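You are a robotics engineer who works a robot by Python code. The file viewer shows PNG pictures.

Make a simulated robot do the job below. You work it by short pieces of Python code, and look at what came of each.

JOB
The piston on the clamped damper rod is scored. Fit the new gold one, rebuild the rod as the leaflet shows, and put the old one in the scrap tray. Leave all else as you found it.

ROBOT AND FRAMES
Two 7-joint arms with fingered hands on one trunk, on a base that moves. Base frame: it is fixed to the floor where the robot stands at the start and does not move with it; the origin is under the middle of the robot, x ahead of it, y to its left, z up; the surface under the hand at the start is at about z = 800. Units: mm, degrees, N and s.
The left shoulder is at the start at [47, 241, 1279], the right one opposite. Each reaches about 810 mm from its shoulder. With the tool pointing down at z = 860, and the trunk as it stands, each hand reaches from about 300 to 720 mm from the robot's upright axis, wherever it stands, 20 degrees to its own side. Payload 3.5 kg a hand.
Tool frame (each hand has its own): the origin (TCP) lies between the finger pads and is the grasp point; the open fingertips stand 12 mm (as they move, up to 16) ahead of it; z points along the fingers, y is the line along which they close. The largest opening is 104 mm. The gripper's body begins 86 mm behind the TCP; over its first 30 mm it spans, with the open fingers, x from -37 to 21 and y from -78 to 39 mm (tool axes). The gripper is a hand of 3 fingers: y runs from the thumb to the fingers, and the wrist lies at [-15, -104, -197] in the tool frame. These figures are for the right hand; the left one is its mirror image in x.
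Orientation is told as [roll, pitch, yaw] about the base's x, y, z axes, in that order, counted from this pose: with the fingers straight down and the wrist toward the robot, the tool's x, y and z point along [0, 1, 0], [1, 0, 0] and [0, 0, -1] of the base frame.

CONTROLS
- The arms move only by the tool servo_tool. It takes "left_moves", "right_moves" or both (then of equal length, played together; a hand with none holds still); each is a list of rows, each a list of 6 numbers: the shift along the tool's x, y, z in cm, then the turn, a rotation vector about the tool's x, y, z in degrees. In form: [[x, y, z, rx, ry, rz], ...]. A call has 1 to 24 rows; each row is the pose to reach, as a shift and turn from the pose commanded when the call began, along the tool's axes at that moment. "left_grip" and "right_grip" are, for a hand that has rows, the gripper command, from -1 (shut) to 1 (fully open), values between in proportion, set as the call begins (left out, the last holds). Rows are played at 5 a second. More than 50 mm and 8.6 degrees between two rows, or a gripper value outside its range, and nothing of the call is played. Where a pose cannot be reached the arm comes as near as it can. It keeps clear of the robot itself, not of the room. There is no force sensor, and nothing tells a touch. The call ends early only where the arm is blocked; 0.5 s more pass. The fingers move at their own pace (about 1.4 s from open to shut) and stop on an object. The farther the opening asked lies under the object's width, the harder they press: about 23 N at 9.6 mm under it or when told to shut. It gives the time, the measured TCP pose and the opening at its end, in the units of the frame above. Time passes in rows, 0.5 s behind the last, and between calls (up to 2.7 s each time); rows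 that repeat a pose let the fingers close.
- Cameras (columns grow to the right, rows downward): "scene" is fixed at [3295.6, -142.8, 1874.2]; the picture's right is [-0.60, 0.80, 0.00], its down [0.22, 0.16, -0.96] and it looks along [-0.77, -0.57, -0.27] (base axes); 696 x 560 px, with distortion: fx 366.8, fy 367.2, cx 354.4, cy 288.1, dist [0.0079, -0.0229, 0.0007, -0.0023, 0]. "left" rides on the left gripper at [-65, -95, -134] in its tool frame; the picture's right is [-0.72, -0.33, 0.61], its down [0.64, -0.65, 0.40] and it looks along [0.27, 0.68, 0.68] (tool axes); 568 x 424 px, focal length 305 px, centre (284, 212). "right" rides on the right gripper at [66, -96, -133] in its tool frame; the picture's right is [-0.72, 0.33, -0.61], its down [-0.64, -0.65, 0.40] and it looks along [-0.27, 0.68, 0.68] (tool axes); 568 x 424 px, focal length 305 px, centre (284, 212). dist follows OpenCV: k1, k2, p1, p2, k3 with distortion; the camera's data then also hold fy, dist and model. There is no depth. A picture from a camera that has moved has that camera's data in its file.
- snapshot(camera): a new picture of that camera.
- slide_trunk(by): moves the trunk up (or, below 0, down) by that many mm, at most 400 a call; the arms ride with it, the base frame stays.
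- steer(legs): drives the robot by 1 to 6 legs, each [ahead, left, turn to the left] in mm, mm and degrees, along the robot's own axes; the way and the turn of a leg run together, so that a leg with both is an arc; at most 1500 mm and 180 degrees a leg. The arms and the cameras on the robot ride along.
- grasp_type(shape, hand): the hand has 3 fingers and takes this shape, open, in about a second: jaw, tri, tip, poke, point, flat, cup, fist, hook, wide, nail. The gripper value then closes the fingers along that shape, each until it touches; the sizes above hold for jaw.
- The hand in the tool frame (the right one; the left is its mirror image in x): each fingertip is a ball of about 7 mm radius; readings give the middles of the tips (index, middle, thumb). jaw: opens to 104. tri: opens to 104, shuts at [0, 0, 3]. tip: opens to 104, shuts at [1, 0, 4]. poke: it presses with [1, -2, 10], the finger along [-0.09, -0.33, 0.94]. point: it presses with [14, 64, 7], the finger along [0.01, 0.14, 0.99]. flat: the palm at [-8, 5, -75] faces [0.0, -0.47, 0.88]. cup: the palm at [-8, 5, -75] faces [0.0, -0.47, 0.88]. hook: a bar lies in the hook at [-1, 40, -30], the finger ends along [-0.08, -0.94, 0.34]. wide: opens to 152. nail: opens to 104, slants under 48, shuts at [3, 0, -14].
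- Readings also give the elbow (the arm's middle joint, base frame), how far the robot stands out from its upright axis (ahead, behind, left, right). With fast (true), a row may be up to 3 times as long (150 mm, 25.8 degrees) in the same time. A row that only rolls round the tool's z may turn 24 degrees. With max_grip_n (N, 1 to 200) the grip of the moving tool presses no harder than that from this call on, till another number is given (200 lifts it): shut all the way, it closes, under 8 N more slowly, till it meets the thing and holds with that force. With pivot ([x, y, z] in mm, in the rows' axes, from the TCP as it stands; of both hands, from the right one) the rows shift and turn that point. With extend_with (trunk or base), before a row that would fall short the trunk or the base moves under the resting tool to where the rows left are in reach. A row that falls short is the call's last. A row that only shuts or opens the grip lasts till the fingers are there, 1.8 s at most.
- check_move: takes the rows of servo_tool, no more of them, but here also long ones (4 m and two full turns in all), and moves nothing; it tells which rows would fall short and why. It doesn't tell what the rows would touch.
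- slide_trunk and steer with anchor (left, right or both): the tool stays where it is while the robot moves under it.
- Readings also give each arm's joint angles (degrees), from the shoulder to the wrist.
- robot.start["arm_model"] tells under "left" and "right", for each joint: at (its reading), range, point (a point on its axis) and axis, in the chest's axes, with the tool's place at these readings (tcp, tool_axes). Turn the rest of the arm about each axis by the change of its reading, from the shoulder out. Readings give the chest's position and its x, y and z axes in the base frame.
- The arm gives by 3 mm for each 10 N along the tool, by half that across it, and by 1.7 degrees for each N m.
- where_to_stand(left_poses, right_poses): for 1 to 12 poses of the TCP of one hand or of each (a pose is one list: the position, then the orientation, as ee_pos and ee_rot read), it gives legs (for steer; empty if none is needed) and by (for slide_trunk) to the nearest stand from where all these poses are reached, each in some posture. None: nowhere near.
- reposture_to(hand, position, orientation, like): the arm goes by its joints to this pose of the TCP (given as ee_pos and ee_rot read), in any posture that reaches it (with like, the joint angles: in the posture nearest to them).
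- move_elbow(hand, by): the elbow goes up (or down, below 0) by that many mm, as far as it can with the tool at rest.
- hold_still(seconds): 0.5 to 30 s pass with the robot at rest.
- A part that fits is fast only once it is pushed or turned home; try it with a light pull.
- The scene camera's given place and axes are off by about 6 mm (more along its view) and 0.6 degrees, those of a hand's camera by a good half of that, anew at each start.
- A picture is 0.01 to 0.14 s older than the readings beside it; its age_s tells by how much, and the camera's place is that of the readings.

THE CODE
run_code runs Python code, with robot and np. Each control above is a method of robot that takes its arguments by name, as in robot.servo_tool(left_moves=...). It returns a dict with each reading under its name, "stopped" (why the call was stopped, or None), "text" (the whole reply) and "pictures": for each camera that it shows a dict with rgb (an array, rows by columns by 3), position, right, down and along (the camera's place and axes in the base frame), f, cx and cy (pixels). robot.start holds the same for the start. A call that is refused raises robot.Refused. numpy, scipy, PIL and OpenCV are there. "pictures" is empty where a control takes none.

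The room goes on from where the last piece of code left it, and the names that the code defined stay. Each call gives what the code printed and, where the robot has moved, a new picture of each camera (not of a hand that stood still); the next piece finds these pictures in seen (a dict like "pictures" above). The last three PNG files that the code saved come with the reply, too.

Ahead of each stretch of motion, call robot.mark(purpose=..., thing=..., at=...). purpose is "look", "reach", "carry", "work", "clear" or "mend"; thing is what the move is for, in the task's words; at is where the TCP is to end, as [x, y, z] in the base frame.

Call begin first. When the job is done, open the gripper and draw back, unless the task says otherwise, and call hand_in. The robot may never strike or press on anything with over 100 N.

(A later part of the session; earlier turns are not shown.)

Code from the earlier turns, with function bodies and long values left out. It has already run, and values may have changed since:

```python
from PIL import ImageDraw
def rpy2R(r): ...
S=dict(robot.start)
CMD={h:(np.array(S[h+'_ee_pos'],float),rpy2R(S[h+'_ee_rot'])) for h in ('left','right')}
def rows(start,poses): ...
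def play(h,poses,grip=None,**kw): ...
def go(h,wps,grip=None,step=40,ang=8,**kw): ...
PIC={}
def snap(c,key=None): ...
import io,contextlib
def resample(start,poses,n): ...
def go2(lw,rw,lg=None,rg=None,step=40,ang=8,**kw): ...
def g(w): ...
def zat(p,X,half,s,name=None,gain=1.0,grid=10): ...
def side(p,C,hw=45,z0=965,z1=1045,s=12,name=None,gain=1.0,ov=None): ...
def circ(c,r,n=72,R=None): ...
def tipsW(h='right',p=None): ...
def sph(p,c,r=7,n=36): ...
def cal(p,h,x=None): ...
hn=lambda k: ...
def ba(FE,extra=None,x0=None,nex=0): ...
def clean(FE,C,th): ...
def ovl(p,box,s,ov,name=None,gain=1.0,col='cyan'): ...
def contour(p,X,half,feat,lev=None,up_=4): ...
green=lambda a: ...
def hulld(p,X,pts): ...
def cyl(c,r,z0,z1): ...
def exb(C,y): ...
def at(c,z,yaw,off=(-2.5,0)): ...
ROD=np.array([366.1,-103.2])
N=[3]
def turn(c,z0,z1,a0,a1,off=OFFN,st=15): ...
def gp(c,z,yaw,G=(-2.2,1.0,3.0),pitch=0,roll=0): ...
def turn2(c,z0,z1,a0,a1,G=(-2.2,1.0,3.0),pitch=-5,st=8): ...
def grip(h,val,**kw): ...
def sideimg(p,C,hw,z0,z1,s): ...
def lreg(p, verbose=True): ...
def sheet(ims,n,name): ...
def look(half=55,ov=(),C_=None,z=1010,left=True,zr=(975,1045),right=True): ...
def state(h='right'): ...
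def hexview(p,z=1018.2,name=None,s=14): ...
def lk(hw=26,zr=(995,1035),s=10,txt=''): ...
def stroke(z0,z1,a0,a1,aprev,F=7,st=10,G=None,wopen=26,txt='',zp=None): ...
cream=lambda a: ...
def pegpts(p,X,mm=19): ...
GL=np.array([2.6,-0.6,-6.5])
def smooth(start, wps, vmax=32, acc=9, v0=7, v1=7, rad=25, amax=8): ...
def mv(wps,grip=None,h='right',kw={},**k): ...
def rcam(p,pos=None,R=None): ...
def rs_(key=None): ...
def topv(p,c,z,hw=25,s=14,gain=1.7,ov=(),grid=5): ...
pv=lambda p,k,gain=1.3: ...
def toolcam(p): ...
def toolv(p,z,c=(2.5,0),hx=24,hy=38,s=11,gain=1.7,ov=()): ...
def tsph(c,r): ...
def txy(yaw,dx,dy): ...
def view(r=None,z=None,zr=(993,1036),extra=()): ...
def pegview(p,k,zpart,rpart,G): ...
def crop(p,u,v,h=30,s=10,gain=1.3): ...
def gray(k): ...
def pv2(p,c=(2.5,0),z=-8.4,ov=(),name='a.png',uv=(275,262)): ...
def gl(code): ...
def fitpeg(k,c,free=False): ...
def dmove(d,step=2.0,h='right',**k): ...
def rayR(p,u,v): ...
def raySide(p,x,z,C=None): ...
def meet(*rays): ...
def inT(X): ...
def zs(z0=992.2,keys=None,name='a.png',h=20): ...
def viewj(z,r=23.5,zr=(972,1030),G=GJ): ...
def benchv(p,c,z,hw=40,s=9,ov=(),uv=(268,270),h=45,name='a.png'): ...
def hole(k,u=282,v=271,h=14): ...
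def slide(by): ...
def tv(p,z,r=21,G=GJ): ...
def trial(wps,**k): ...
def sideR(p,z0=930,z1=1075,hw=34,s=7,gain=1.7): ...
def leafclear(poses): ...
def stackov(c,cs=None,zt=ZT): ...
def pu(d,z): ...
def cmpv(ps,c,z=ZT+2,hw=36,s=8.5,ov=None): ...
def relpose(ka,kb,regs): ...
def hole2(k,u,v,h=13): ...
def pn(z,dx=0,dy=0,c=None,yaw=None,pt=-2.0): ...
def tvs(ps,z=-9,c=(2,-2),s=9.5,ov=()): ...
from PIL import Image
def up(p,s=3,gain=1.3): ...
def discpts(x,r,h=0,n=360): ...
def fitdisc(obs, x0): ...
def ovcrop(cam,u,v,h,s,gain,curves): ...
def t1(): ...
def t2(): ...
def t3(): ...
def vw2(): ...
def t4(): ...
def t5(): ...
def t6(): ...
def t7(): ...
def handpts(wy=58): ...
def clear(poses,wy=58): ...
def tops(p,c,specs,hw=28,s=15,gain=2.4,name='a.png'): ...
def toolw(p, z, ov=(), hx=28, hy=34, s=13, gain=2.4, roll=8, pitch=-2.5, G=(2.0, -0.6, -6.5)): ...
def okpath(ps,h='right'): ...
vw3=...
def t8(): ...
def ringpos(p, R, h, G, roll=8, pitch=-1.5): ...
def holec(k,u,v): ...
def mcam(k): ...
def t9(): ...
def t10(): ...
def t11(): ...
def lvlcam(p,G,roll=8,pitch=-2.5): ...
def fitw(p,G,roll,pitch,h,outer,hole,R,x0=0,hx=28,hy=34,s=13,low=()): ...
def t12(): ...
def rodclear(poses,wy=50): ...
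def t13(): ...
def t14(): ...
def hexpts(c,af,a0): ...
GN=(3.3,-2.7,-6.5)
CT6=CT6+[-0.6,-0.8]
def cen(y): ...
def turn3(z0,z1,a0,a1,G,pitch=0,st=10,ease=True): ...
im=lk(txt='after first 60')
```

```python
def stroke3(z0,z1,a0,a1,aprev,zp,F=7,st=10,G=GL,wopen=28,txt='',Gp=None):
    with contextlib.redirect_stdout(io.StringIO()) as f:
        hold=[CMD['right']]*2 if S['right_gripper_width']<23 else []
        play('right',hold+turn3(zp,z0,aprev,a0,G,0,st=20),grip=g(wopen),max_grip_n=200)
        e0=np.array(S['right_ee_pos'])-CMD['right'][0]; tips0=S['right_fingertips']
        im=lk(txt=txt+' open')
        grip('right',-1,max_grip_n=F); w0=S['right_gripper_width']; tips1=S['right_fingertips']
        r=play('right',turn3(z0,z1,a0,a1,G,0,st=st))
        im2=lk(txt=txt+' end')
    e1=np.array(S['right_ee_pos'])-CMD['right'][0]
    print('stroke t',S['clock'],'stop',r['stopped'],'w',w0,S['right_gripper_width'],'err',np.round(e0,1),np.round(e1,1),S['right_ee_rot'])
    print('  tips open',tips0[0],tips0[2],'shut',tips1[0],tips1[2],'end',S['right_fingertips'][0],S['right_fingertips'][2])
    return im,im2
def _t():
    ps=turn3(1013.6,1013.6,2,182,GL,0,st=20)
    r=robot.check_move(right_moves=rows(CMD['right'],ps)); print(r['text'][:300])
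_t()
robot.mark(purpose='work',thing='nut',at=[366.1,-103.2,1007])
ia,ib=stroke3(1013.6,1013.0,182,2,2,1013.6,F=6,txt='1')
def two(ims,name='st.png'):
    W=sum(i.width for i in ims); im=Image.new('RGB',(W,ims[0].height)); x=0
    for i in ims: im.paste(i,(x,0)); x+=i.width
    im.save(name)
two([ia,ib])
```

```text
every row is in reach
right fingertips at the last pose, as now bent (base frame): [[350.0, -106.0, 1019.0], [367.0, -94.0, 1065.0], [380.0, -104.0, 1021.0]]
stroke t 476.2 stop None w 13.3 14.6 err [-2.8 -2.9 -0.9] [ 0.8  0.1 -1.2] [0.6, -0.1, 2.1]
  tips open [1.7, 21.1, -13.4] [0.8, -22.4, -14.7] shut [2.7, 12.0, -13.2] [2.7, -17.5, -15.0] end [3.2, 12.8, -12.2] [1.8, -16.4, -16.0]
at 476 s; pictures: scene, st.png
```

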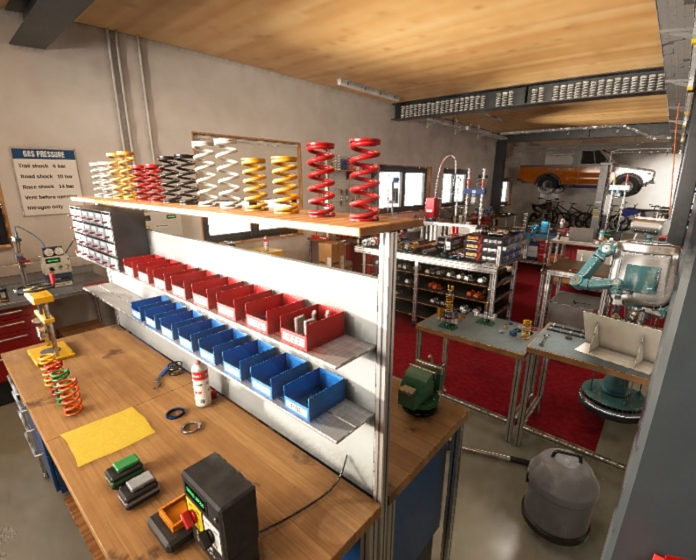

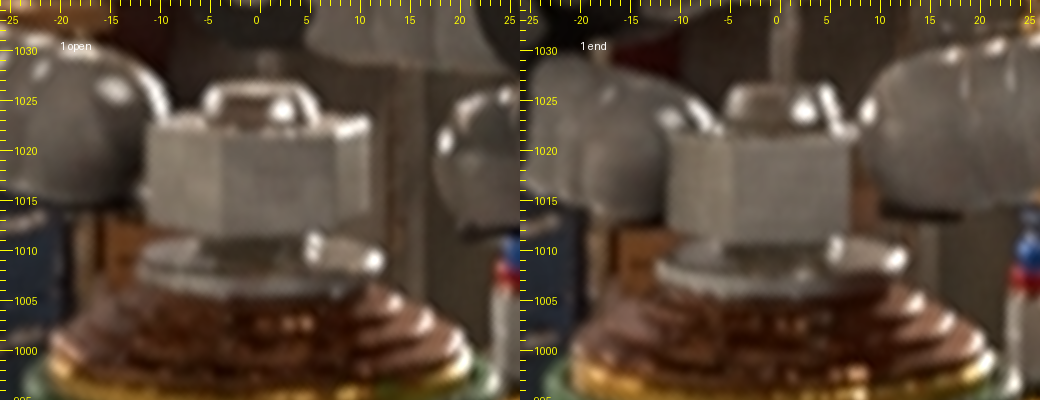

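```python
def stroke4(z0,z1,a0,a1,aprev,zp,F=6,st=12,G=GL,wopen=28,txt='',corr=(2.0,2.0,0.3)):
    with contextlib.redirect_stdout(io.StringIO()) as f:
        hold=[CMD['right']]*2 if S['right_gripper_width']<23 else []
        ps=turn3(zp,z0,aprev,a0,G,0,st=20); n=len(ps)
        ps=[(p_+np.array(corr)*(i+1)/n,R_) for i,(p_,R_) in enumerate(ps)]
        play('right',hold+ps,grip=g(wopen),max_grip_n=200)
        e0=np.array(S['right_ee_pos'])-CMD['right'][0]+np.array(corr); tips0=S['right_fingertips']
        im=lk(txt=txt+' open')
        grip('right',-1,max_grip_n=F); w0=S['right_gripper_width']; tips1=S['right_fingertips']
        ps=turn3(z0,z1,a0,a1,G,0,st=st)
        ps=[(p_+np.array(corr)*max(0,1-(i+1)/3),R_) for i,(p_,R_) in enumerate(ps)]
        r=play('right',ps)
        im2=lk(txt=txt+' end')
    e1=np.array(S['right_ee_pos'])-CMD['right'][0]
    print('stroke t',S['clock'],'stop',r['stopped'],'w',w0,S['right_gripper_width'],'err',np.round(e0,1),np.round(e1,1),S['right_ee_rot'])
    print('  tips open',tips0[0],tips0[2],'shut',tips1[0],tips1[2],'end',S['right_fingertips'][0],S['right_fingertips'][2])
    return im,im2
ia,ib=stroke4(1013.4,1012.9,182,2,2,1013.0,txt='2')
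ic,id_=stroke4(1012.9,1012.4,182,2,2,1012.9,txt='3')
two([ia,ib],'st.png'); two([ic,id_],'st2.png')
```

```text
stroke t 484.4 stop None w 15.9 14.3 err [ 1.1 -0.9  0.1] [-0.2 -1.3 -0.6] [0.1, -0.1, 1.6]
  tips open [2.0, 22.2, -14.5] [1.7, -22.1, -14.6] shut [2.5, 14.0, -14.6] [3.4, -17.6, -15.9] end [2.5, 14.0, -12.8] [4.7, -15.9, -15.1]
stroke t 492.9 stop None w 14.8 14.8 err [ 0.6  2.3 -0.6] [-1.2 -0.6 -0.5] [0.3, -0.2, 1.9]
  tips open [1.9, 22.2, -13.8] [1.4, -22.0, -14.7] shut [2.8, 14.0, -13.4] [3.7, -15.7, -15.1] end [3.4, 15.2, -13.2] [3.0, -14.3, -16.3]
at 493 s; pictures: scene, st.png, st2.png
```

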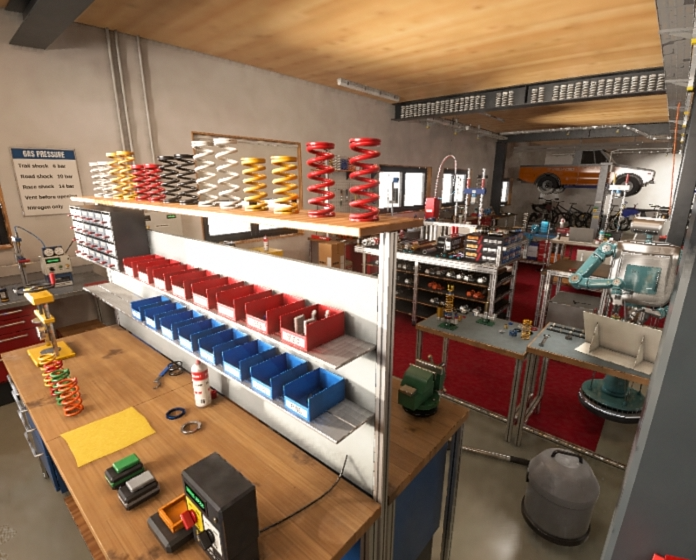

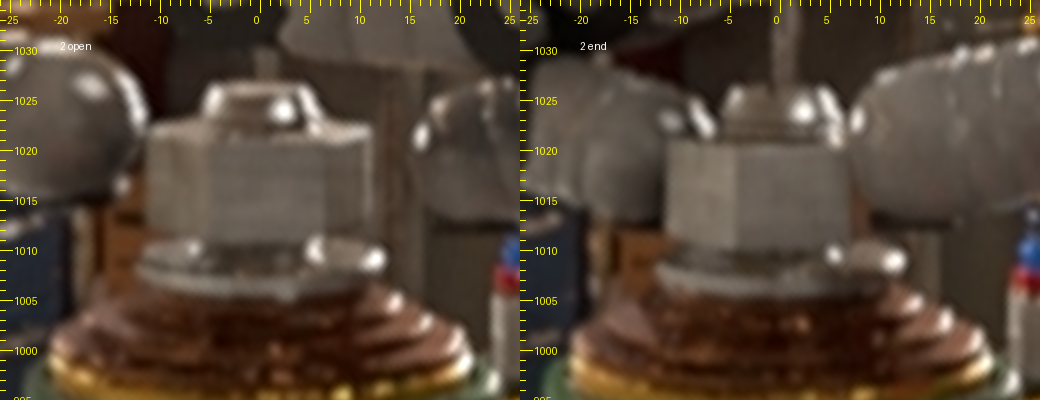

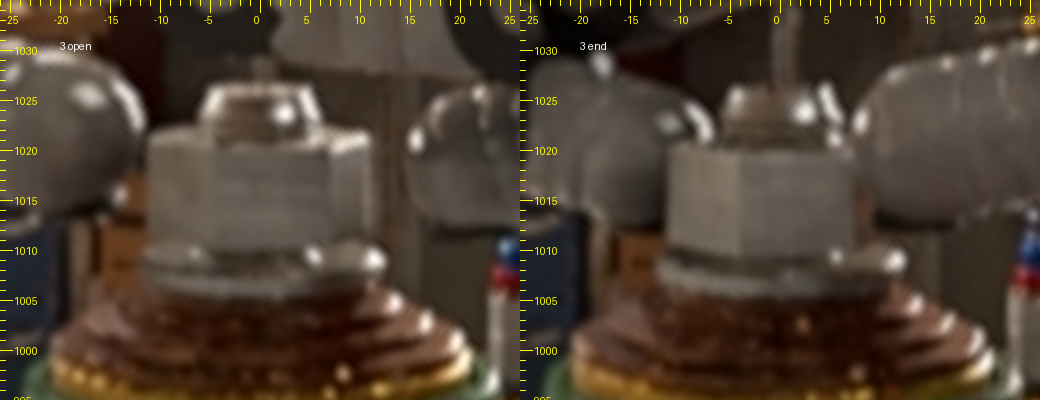

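```python
ia,ib=stroke4(1012.1,1011.5,182,2,2,1012.4,txt='4',corr=(1.0,0.7,0.3))
ic,id_=stroke4(1011.5,1010.9,182,2,2,1011.5,txt='5',corr=(1.0,0.7,0.3))
two([ia,ib],'st.png'); two([ic,id_],'st2.png')
```

```text
stroke t 501.4 stop None w 13.8 13.7 err [-0.8 -1.2  0.1] [-0.7  0.4  0.5] [0.2, -0.2, 2.1]
  tips open [1.1, 21.6, -13.8] [1.8, -21.6, -15.2] shut [3.2, 13.9, -13.3] [2.8, -16.7, -14.8] end [3.2, 13.9, -13.3] [2.5, -15.1, -14.6]
stroke t 510.0 stop None w 13.9 14.0 err [ 0.2 -1.   0.2] [-1.3  0.2 -0.1] [0.0, -0.2, 2.2]
  tips open [1.3, 21.8, -14.9] [2.3, -21.8, -15.2] shut [2.8, 14.4, -13.0] [3.4, -15.5, -15.6] end [3.4, 15.2, -12.6] [3.0, -15.2, -15.4]
at 510 s; pictures: scene, st.png, st2.png
```

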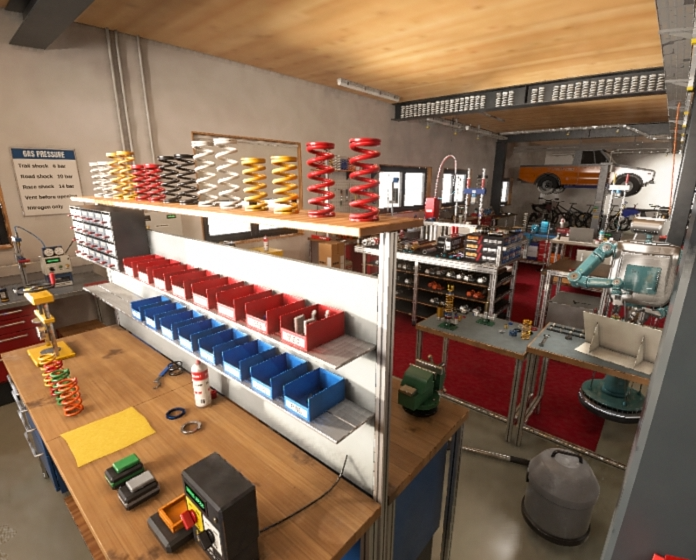

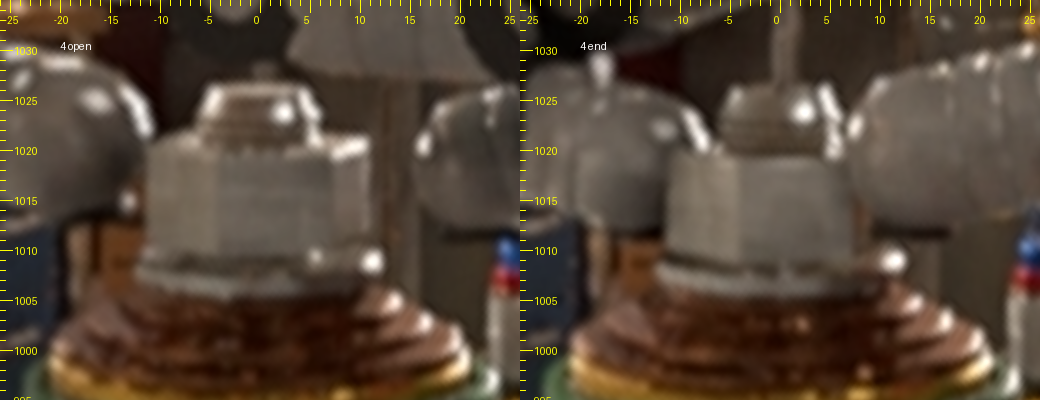

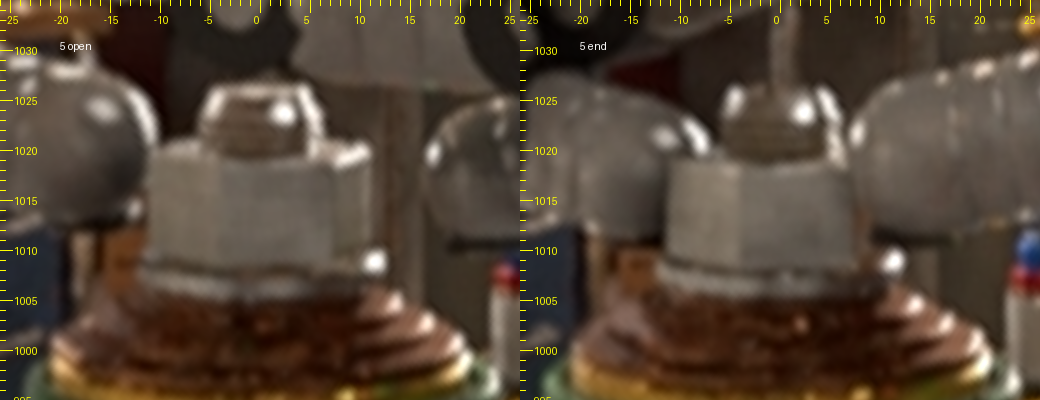

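```python
print([k for k in PIC.keys() if k.startswith('l')][:40])
def _t():
    ims=[]
    for k in ['l2','l3','l%d'%N[0]]:
        if k in PIC:
            p=PIC[k]; 
            try: p=lreg(p,False)
            except Exception as e: print(k,e)
            print(k,np.round(p['position'],1))
            im=side(p,ROD,22,995,1032,14); ImageDraw.Draw(im).text((60,40),k,fill='white'); ims.append(im)
    two(ims,'cmp.png')
_t()
```

```text
['l2', 'l0', 'l4', 'l5', 'l6', 'l7', 'l8', 'l9', 'l10', 'l11', 'l12', 'l13', 'l14', 'l15', 'l16', 'l17', 'l18', 'l19', 'l20', 'l21', 'l22', 'l23', 'l24', 'l25', 'l26', 'l27', 'l28', 'l29', 'l30', 'l31', 'l32', 'l33', 'l34', 'l35', 'l36', 'l37', 'l38', 'l39', 'l40', 'l41']
l2 [ 286.9  101.6 1042.8]
l234 [ 287.1  101.7 1043.3]
at 510 s; pictures: cmp.png
```

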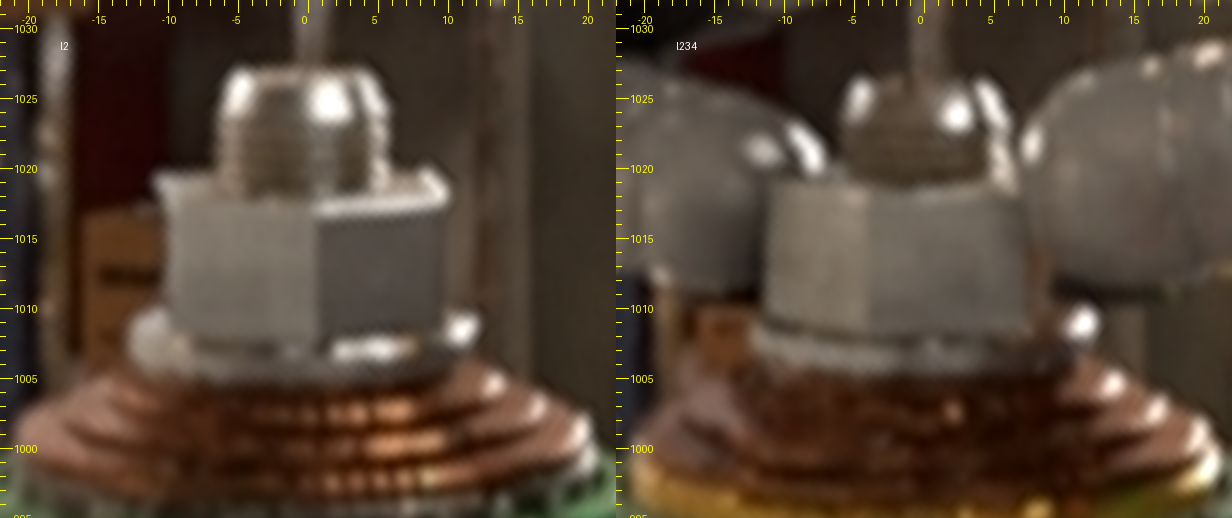

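```python
ia,ib=stroke4(1010.7,1010.1,182,2,2,1010.9,F=7,st=9,txt='6',corr=(1.0,1.0,0.3))
two([ia,ib],'st.png')
```

```text
stroke t 519.4 stop None w 12.7 11.3 err [-1.   0.2 -0.1] [1.2 0.6 0.2] [0.2, 0.0, 2.5]
  tips open [1.9, 21.0, -12.4] [2.1, -22.5, -14.9] shut [2.9, 11.9, -13.3] [3.4, -16.7, -15.4] end [2.4, 13.6, -11.8] [2.8, -15.0, -15.1]
at 519 s; pictures: scene, st.png
```

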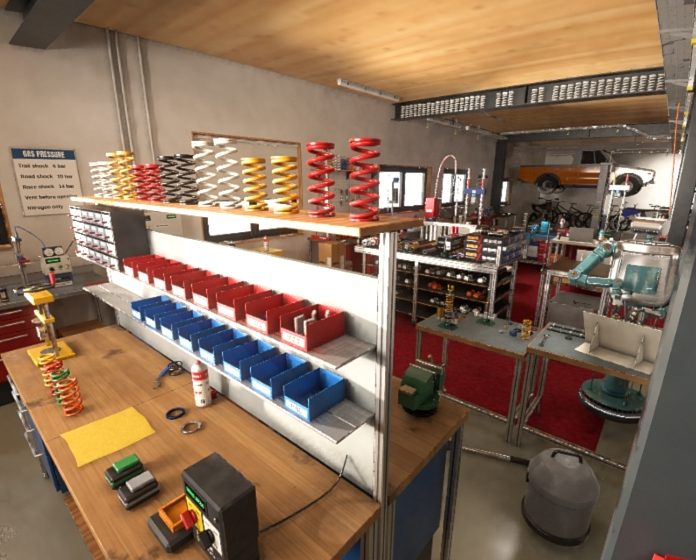

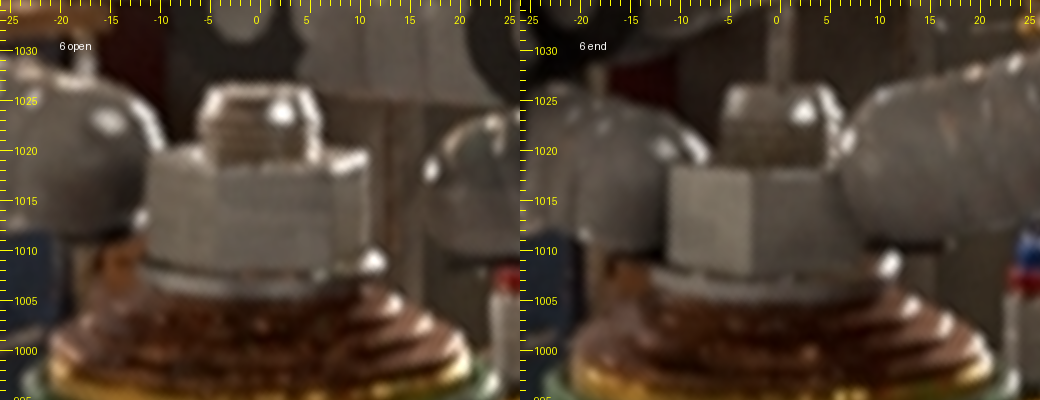

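```python
def nutprof(keys,xr=(-9,-5)):
    import matplotlib; matplotlib.use('Agg'); import matplotlib.pyplot as plt
    fig,ax=plt.subplots(1,1,figsize=(12,7))
    for k in keys:
        p=lreg(PIC[k],False); a=sideimg(p,ROD,12,1003,1023,10).astype('f4').mean(2)
        pr=a[:,int((xr[0]+12)*10):int((xr[1]+12)*10)].mean(1); z=1023-(np.arange(len(pr))+.5)/10
        ax.plot(z,pr,label=k)
    ax.legend(); ax.grid(); fig.savefig('prof.png',dpi=80); plt.close(fig)
try:
    nutprof(['l2','l228','l230','l232','l234','l236'],(-3,1))
except Exception as e:
    print(e)
def _t():
    ims=[]
    for k in ['l2','l235','l236']:
        p=lreg(PIC[k],False); im=side(p,ROD,15,1002,1028,20); ImageDraw.Draw(im).text((60,40),k,fill='white'); ims.append(im)
    two(ims,'cmp.png')
_t(); print(N)
```

```text
No module named 'matplotlib'
[236]
at 519 s; pictures: cmp.png
```

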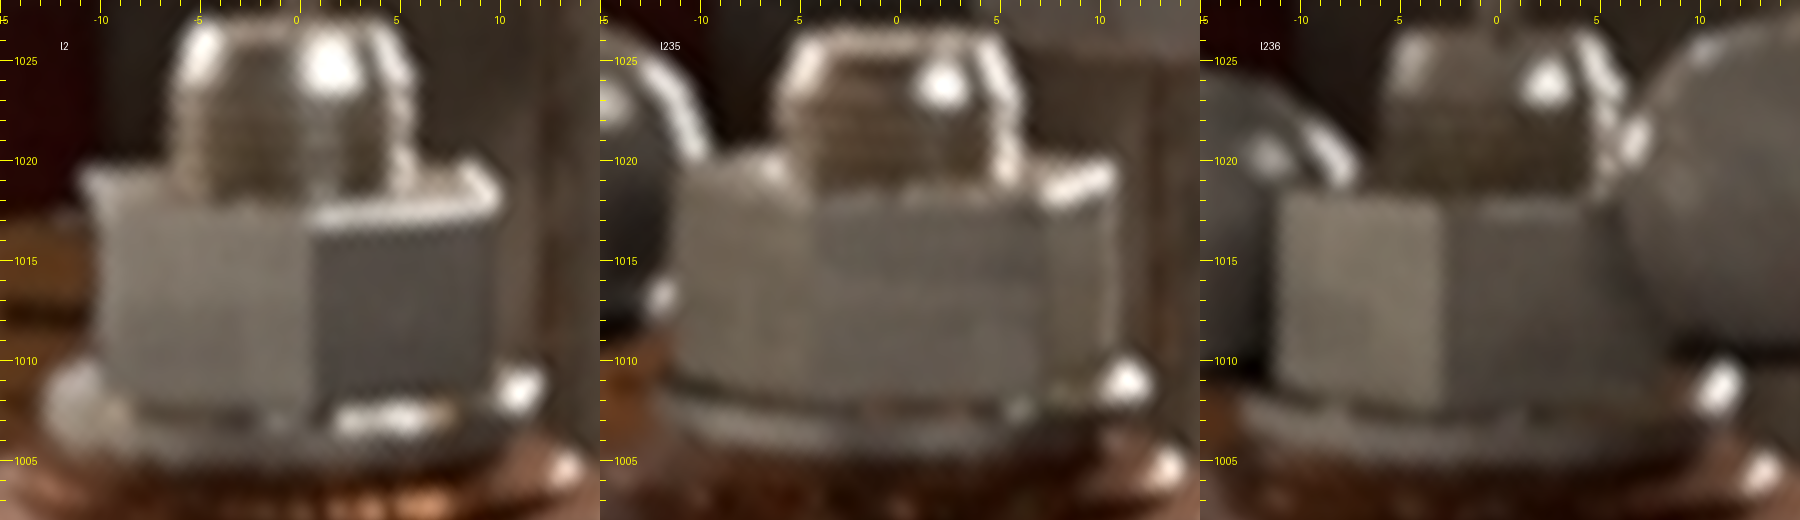

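```python
def swing(z0,a0,aprev,zp,G=GL,wopen=28,corr=(1.0,1.0,0.3),txt=''):
    with contextlib.redirect_stdout(io.StringIO()) as f:
        hold=[CMD['right']]*2 if S['right_gripper_width']<23 else []
        ps=turn3(zp,z0,aprev,a0,G,0,st=20); n=len(ps)
        ps=[(p_+np.array(corr)*(i+1)/n,R_) for i,(p_,R_) in enumerate(ps)]
        play('right',hold+ps,grip=g(wopen),max_grip_n=200)
        e0=np.array(S['right_ee_pos'])-CMD['right'][0]+np.array(corr)
        im=lk(txt=txt+' open')
    print('swing t',S['clock'],'err',np.round(e0,1),S['right_fingertips'][0],S['right_fingertips'][2])
    return im
def wind(z0,z1,a0,a1,st,G=GL,corr=(0,0,0),txt='',**kw):
    with contextlib.redirect_stdout(io.StringIO()) as f:
        ps=turn3(z0,z1,a0,a1,G,0,st=st)
        ps=[(p_+np.array(corr)*max(0,1-(i+1)/3),R_) for i,(p_,R_) in enumerate(ps)]
        r=play('right',ps,**kw); im=lk(txt=txt+' %d'%a1)
    print('wind t',S['clock'],'stop',r['stopped'],'w',S['right_gripper_width'],'err',np.round(np.array(S['right_ee_pos'])-CMD['right'][0],1),S['right_ee_rot'],S['right_fingertips'][0],S['right_fingertips'][2])
    return im
ia=swing(1010.2,182,2,1010.1,corr=(1.3,1.0,0.2),txt='7')
with contextlib.redirect_stdout(io.StringIO()): grip('right',-1,max_grip_n=8)
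print(S['right_gripper_width'],S['right_fingertips'])
ib=wind(1010.2,1009.9,182,62,5,corr=(1.3,1.0,0.2),txt='7')
two([ia,ib],'st.png')
```

```text
swing t 523.0 err [-1.9  1.2 -0.7] [2.4, 21.6, -14.1] [2.0, -21.0, -15.1]
13.8 [[3.5, 13.7, -13.2], [-8.3, -4.0, -53.3], [1.6, -15.9, -15.3]]
wind t 529.7 stop None w 9.8 err [-5.6  4.  -1.6] [0.3, -0.1, 62.7] [3.2, 10.3, -14.4] [-0.1, -13.9, -15.0]
at 530 s; pictures: scene, right, st.png
```

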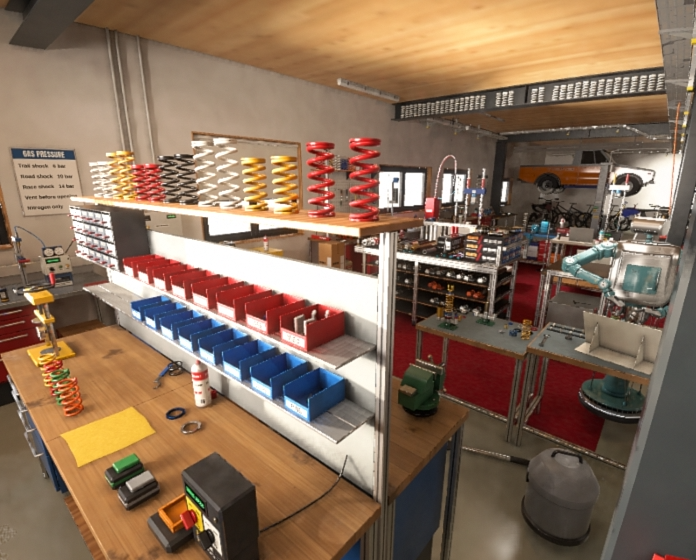

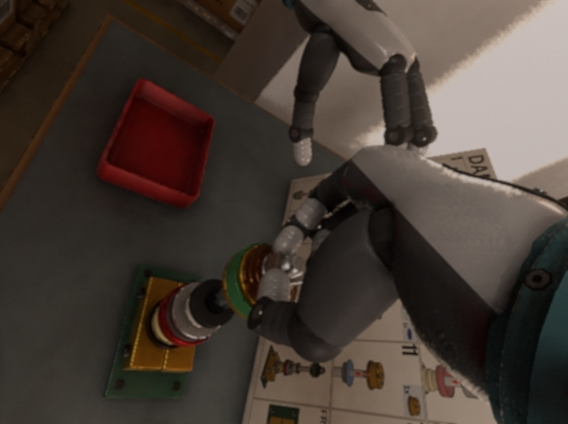

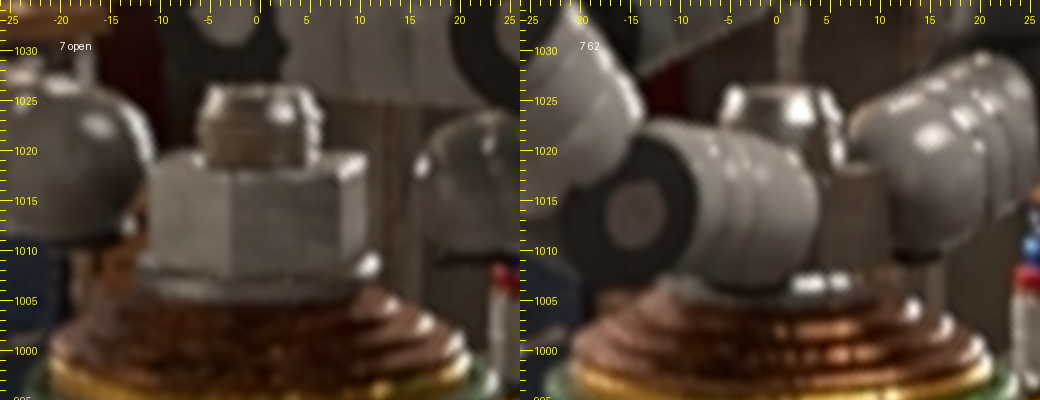

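```python
def _t():
    with contextlib.redirect_stdout(io.StringIO()): grip('right',g(28),max_grip_n=200)
    print(np.round(np.array(S['right_ee_pos'])-CMD['right'][0],1),S['right_gripper_width'],S['right_fingertips'])
    ims=[]
    N[0]+=1; p=lreg(snap('left','l%d'%N[0]),False)
    for k in ['l2','l237','l%d'%N[0]]:
        p=lreg(PIC[k],False); im=side(p,ROD,15,1002,1028,20); ImageDraw.Draw(im).text((60,40),k,fill='white'); ims.append(im)
    two(ims,'cmp.png')
    pr=rs_(); topv(pr,ROD,1018,30,14,2.0).save('tp.png')
_t()
```

```text
[-2.2 -0.2 -1.1] 29.5 [[1.7, 22.2, -12.7], [-8.7, -4.3, -47.3], [3.0, -21.7, -15.2]]
pic r240
at 532 s; pictures: scene, right, cmp.png, tp.png
```

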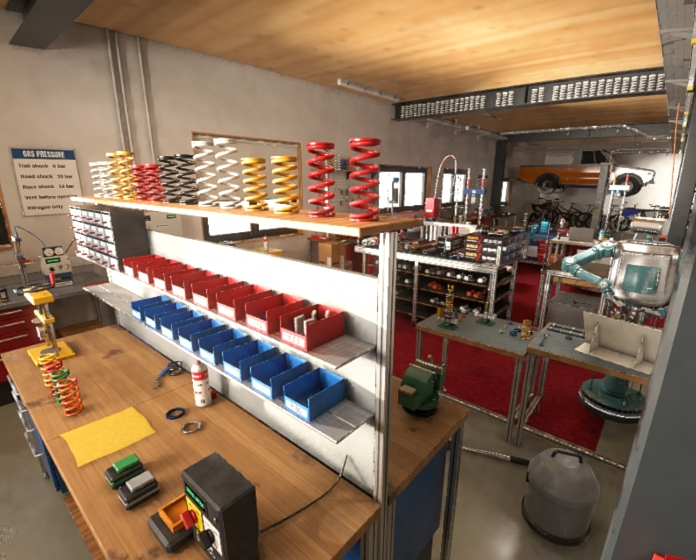

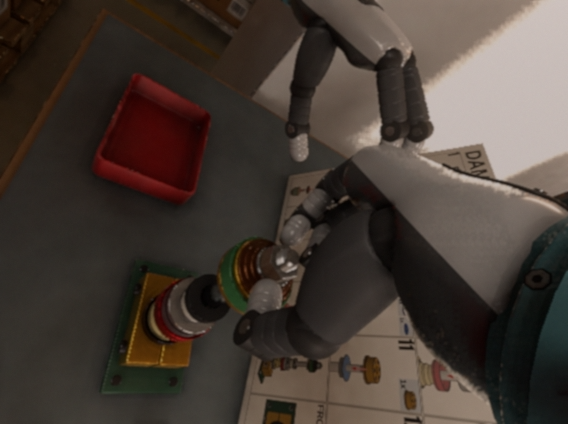

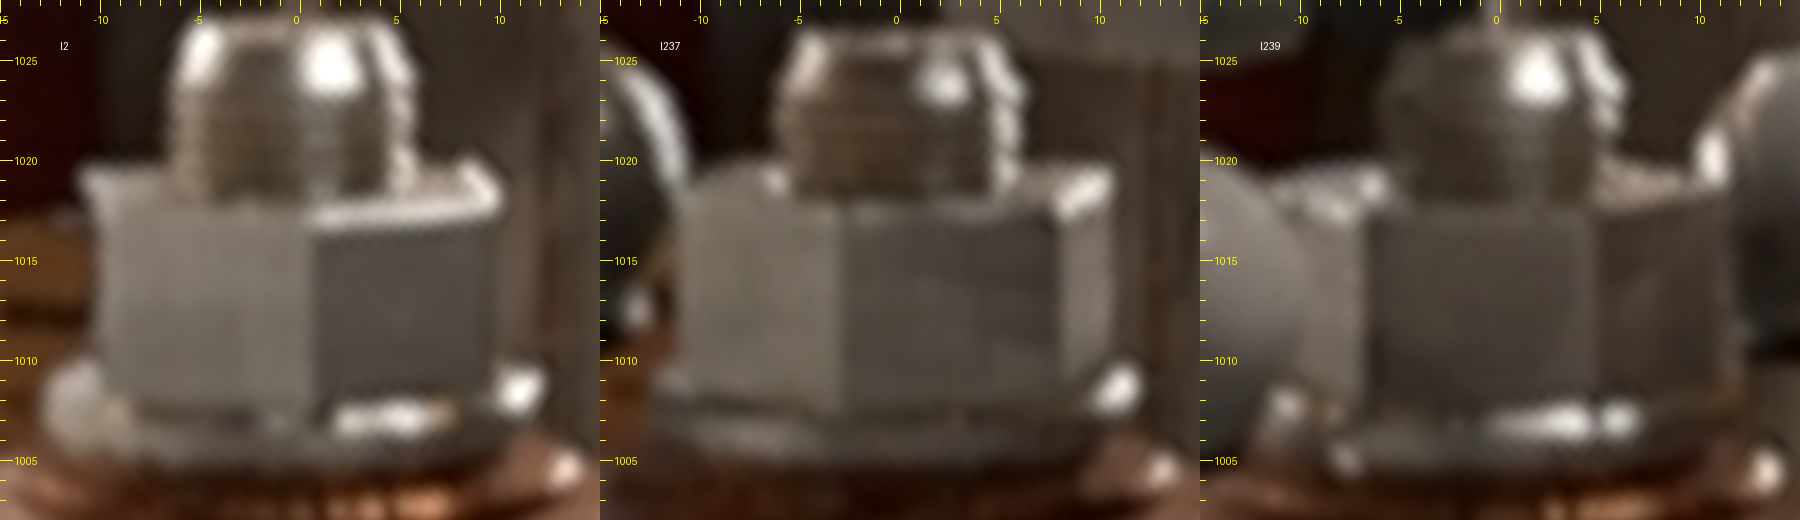

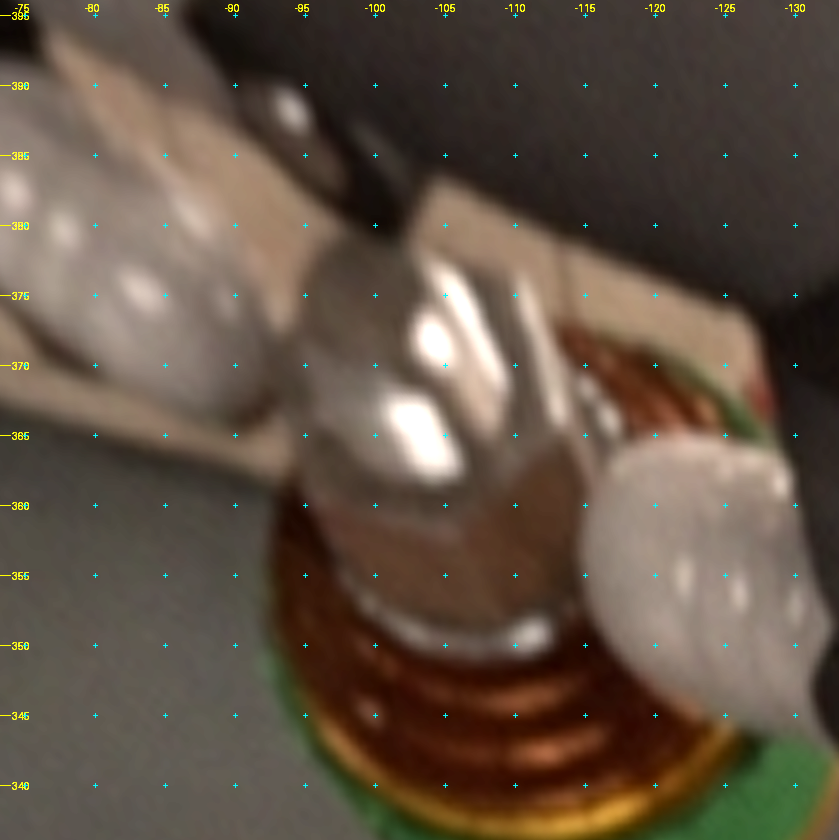

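```python
def _t():
    ps=turn3(1010.2,1010.2,62,96,GL,0,st=20)+turn3(1010.2,1010,96,-24,GL,0,st=8)
    r=robot.check_move(right_moves=rows(CMD['right'],ps)); print(r['text'][:200])
_t()
ia=swing(1010.4,96,62,1009.9,corr=(1.5,0.5,0.3),txt='8')
print(np.round(tipsW('right'),1))
pr=rs_(); topv(pr,ROD,1015,30,14,2.0).save('tp.png'); ia.save('st.png')
```

```text
every row is in reach
right fingertips at the last pose, as now bent (base frame): [[386.0, -113.0, 1015.0], [357.0, -113.0, 1049.0], [345.0, -95.0, 1017.0]]
swing t 533.5 err [-0.2 -0.3 -1.6] [1.7, 22.2, -12.7] [3.0, -21.7, -15.2]
[[ 364.8  -80.6 1015.1]
 [ 377.8 -106.1 1049.6]
 [ 367.9 -124.4 1017.4]]
pic r242
at 533 s; pictures: scene, right, tp.png, st.png
```

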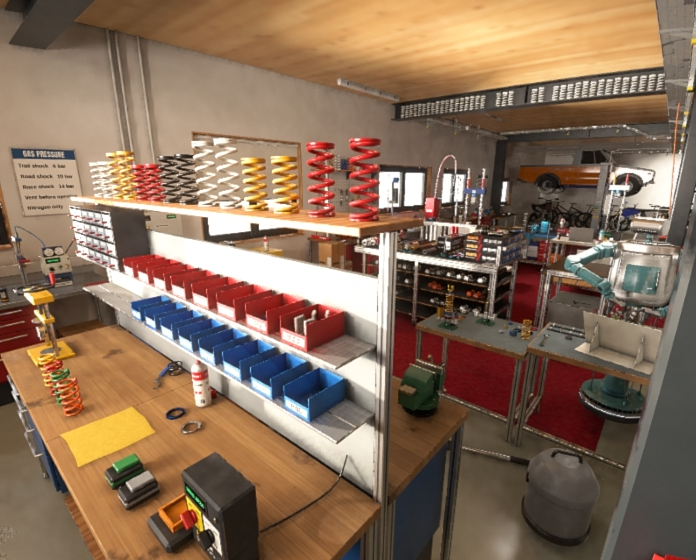

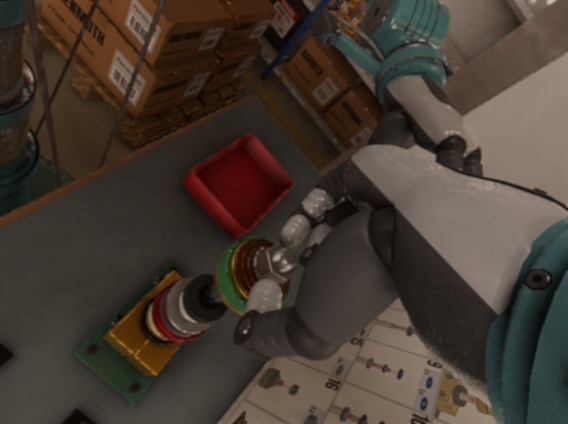

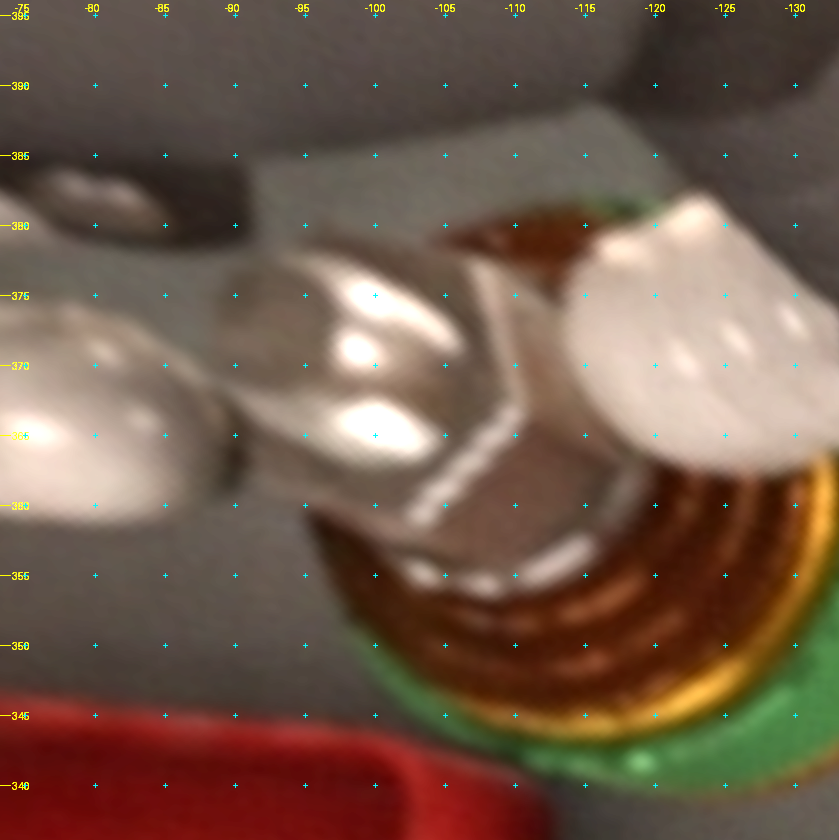

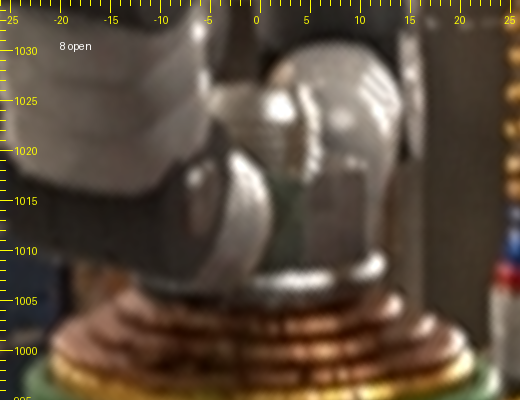

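```python
def wind2(z0,z1,a0,a1,st,c0=(0,0,0),c1=(0,0,0),G=GL,txt='',**kw):
    with contextlib.redirect_stdout(io.StringIO()) as f:
        ps=turn3(z0,z1,a0,a1,G,0,st=st); n=len(ps)
        ps=[(p_+np.array(c0)+(np.array(c1)-np.array(c0))*min(1,(i+1)/6),R_) for i,(p_,R_) in enumerate(ps)]
        r=play('right',ps,**kw); im=lk(txt=txt+' %d'%a1)
    print('wind t',S['clock'],'stop',r['stopped'],'w',S['right_gripper_width'],'err',np.round(np.array(S['right_ee_pos'])-CMD['right'][0]+np.array(c1),1),S['right_ee_rot'],S['right_fingertips'][0],S['right_fingertips'][2])
    T=tipsW('right'); d=T[0,:2]-T[2,:2]; d/=np.linalg.norm(d); nrm=np.array([-d[1],d[0]])
    print('   tips',np.round(T[[0,2]],1).tolist(),'line az',round(np.degrees(np.arctan2(d[1],d[0])),1),'lat',round((T[0,:2]-ROD)@nrm,1))
    return im
def _t():
    with contextlib.redirect_stdout(io.StringIO()):
        p_,R_=CMD['right']; play('right',[(p_+np.array([0,0,0.6]),R_)]*4,grip=-1,max_grip_n=11)
    print(S['right_gripper_width'],S['right_fingertips'],np.round(tipsW('right'),1).tolist())
_t()
ia=wind2(1011.0,1010.9,96,56,2,c0=(1.5,0.5,0.3),c1=(1.5,0.0,0.3),txt='8')
pr=rs_(); topv(pr,ROD,1018,30,14,2.0).save('tp.png'); ia.save('st.png')
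```

```text
15.2 [[3.5, 15.5, -12.9], [-8.5, -3.0, -55.8], [1.5, -16.3, -14.5]] [[364.2, -88.0, 1016.4], [378.0, -105.4, 1059.2], [369.4, -119.4, 1017.8]]
wind t 539.7 stop None w 13.8 err [ 2.3 -2.4 -0.6] [-0.3, -0.1, 56.3] [2.1, 13.9, -13.1] [1.6, -15.2, -15.0]
   tips [[377.2, -93.6, 1016.9], [361.5, -118.0, 1018.8]] line az 57.3 lat -4.1
pic r244
at 540 s; pictures: scene, right, tp.png, st.png
```

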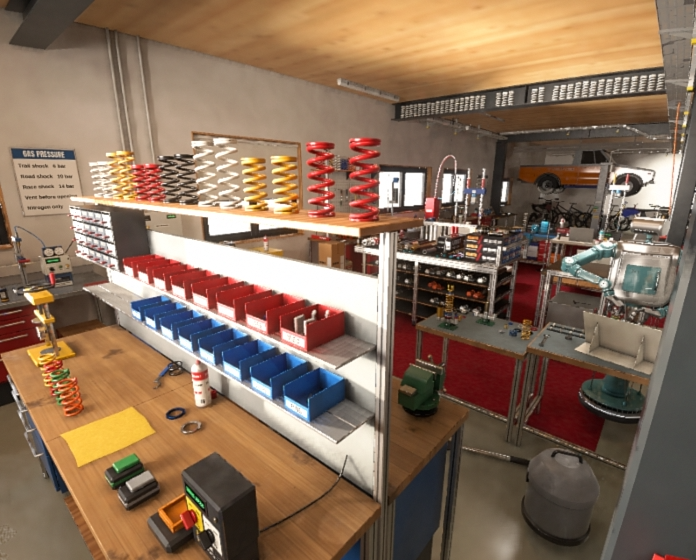

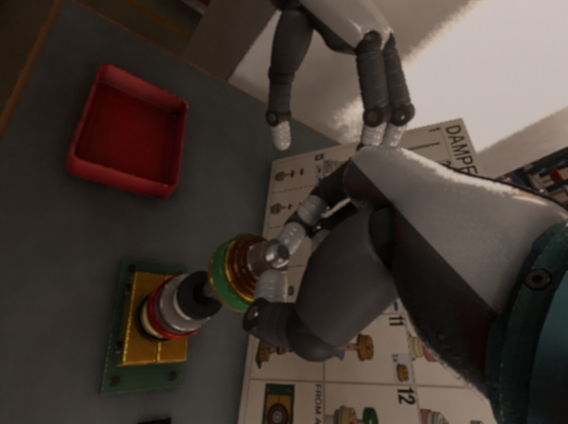

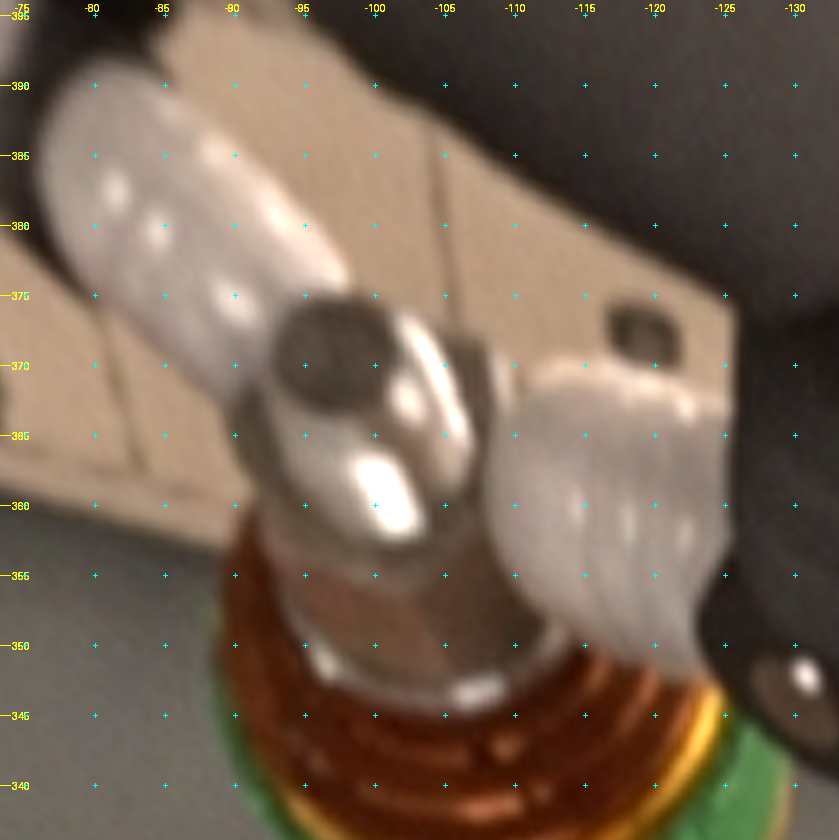

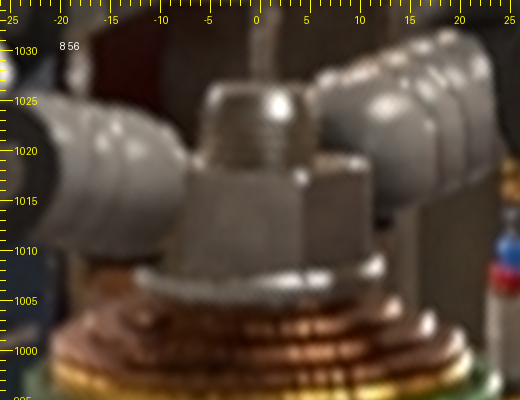

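```python
def sheetN(keys,name,hw=14,zr=(1003,1029),s=11,cols=6):
    ims=[]
    for k in keys:
        if k not in PIC: continue
        p=lreg(PIC[k],False); im=side(p,ROD,hw,zr[0],zr[1],s); ImageDraw.Draw(im).text((50,30),k,fill='cyan'); ims.append(im)
    w,h=ims[0].size; rws=(len(ims)+cols-1)//cols; o=Image.new('RGB',(w*cols,h*rws))
    for i,im in enumerate(ims): o.paste(im,((i%cols)*w,(i//cols)*h))
    o.save(name)
sheetN(['l2']+['l%d'%i for i in range(4,27)],'a.png')
sheetN(['l%d'%i for i in range(27,51)],'b.png')
```

```text
at 540 s; pictures: a.png, b.png
```

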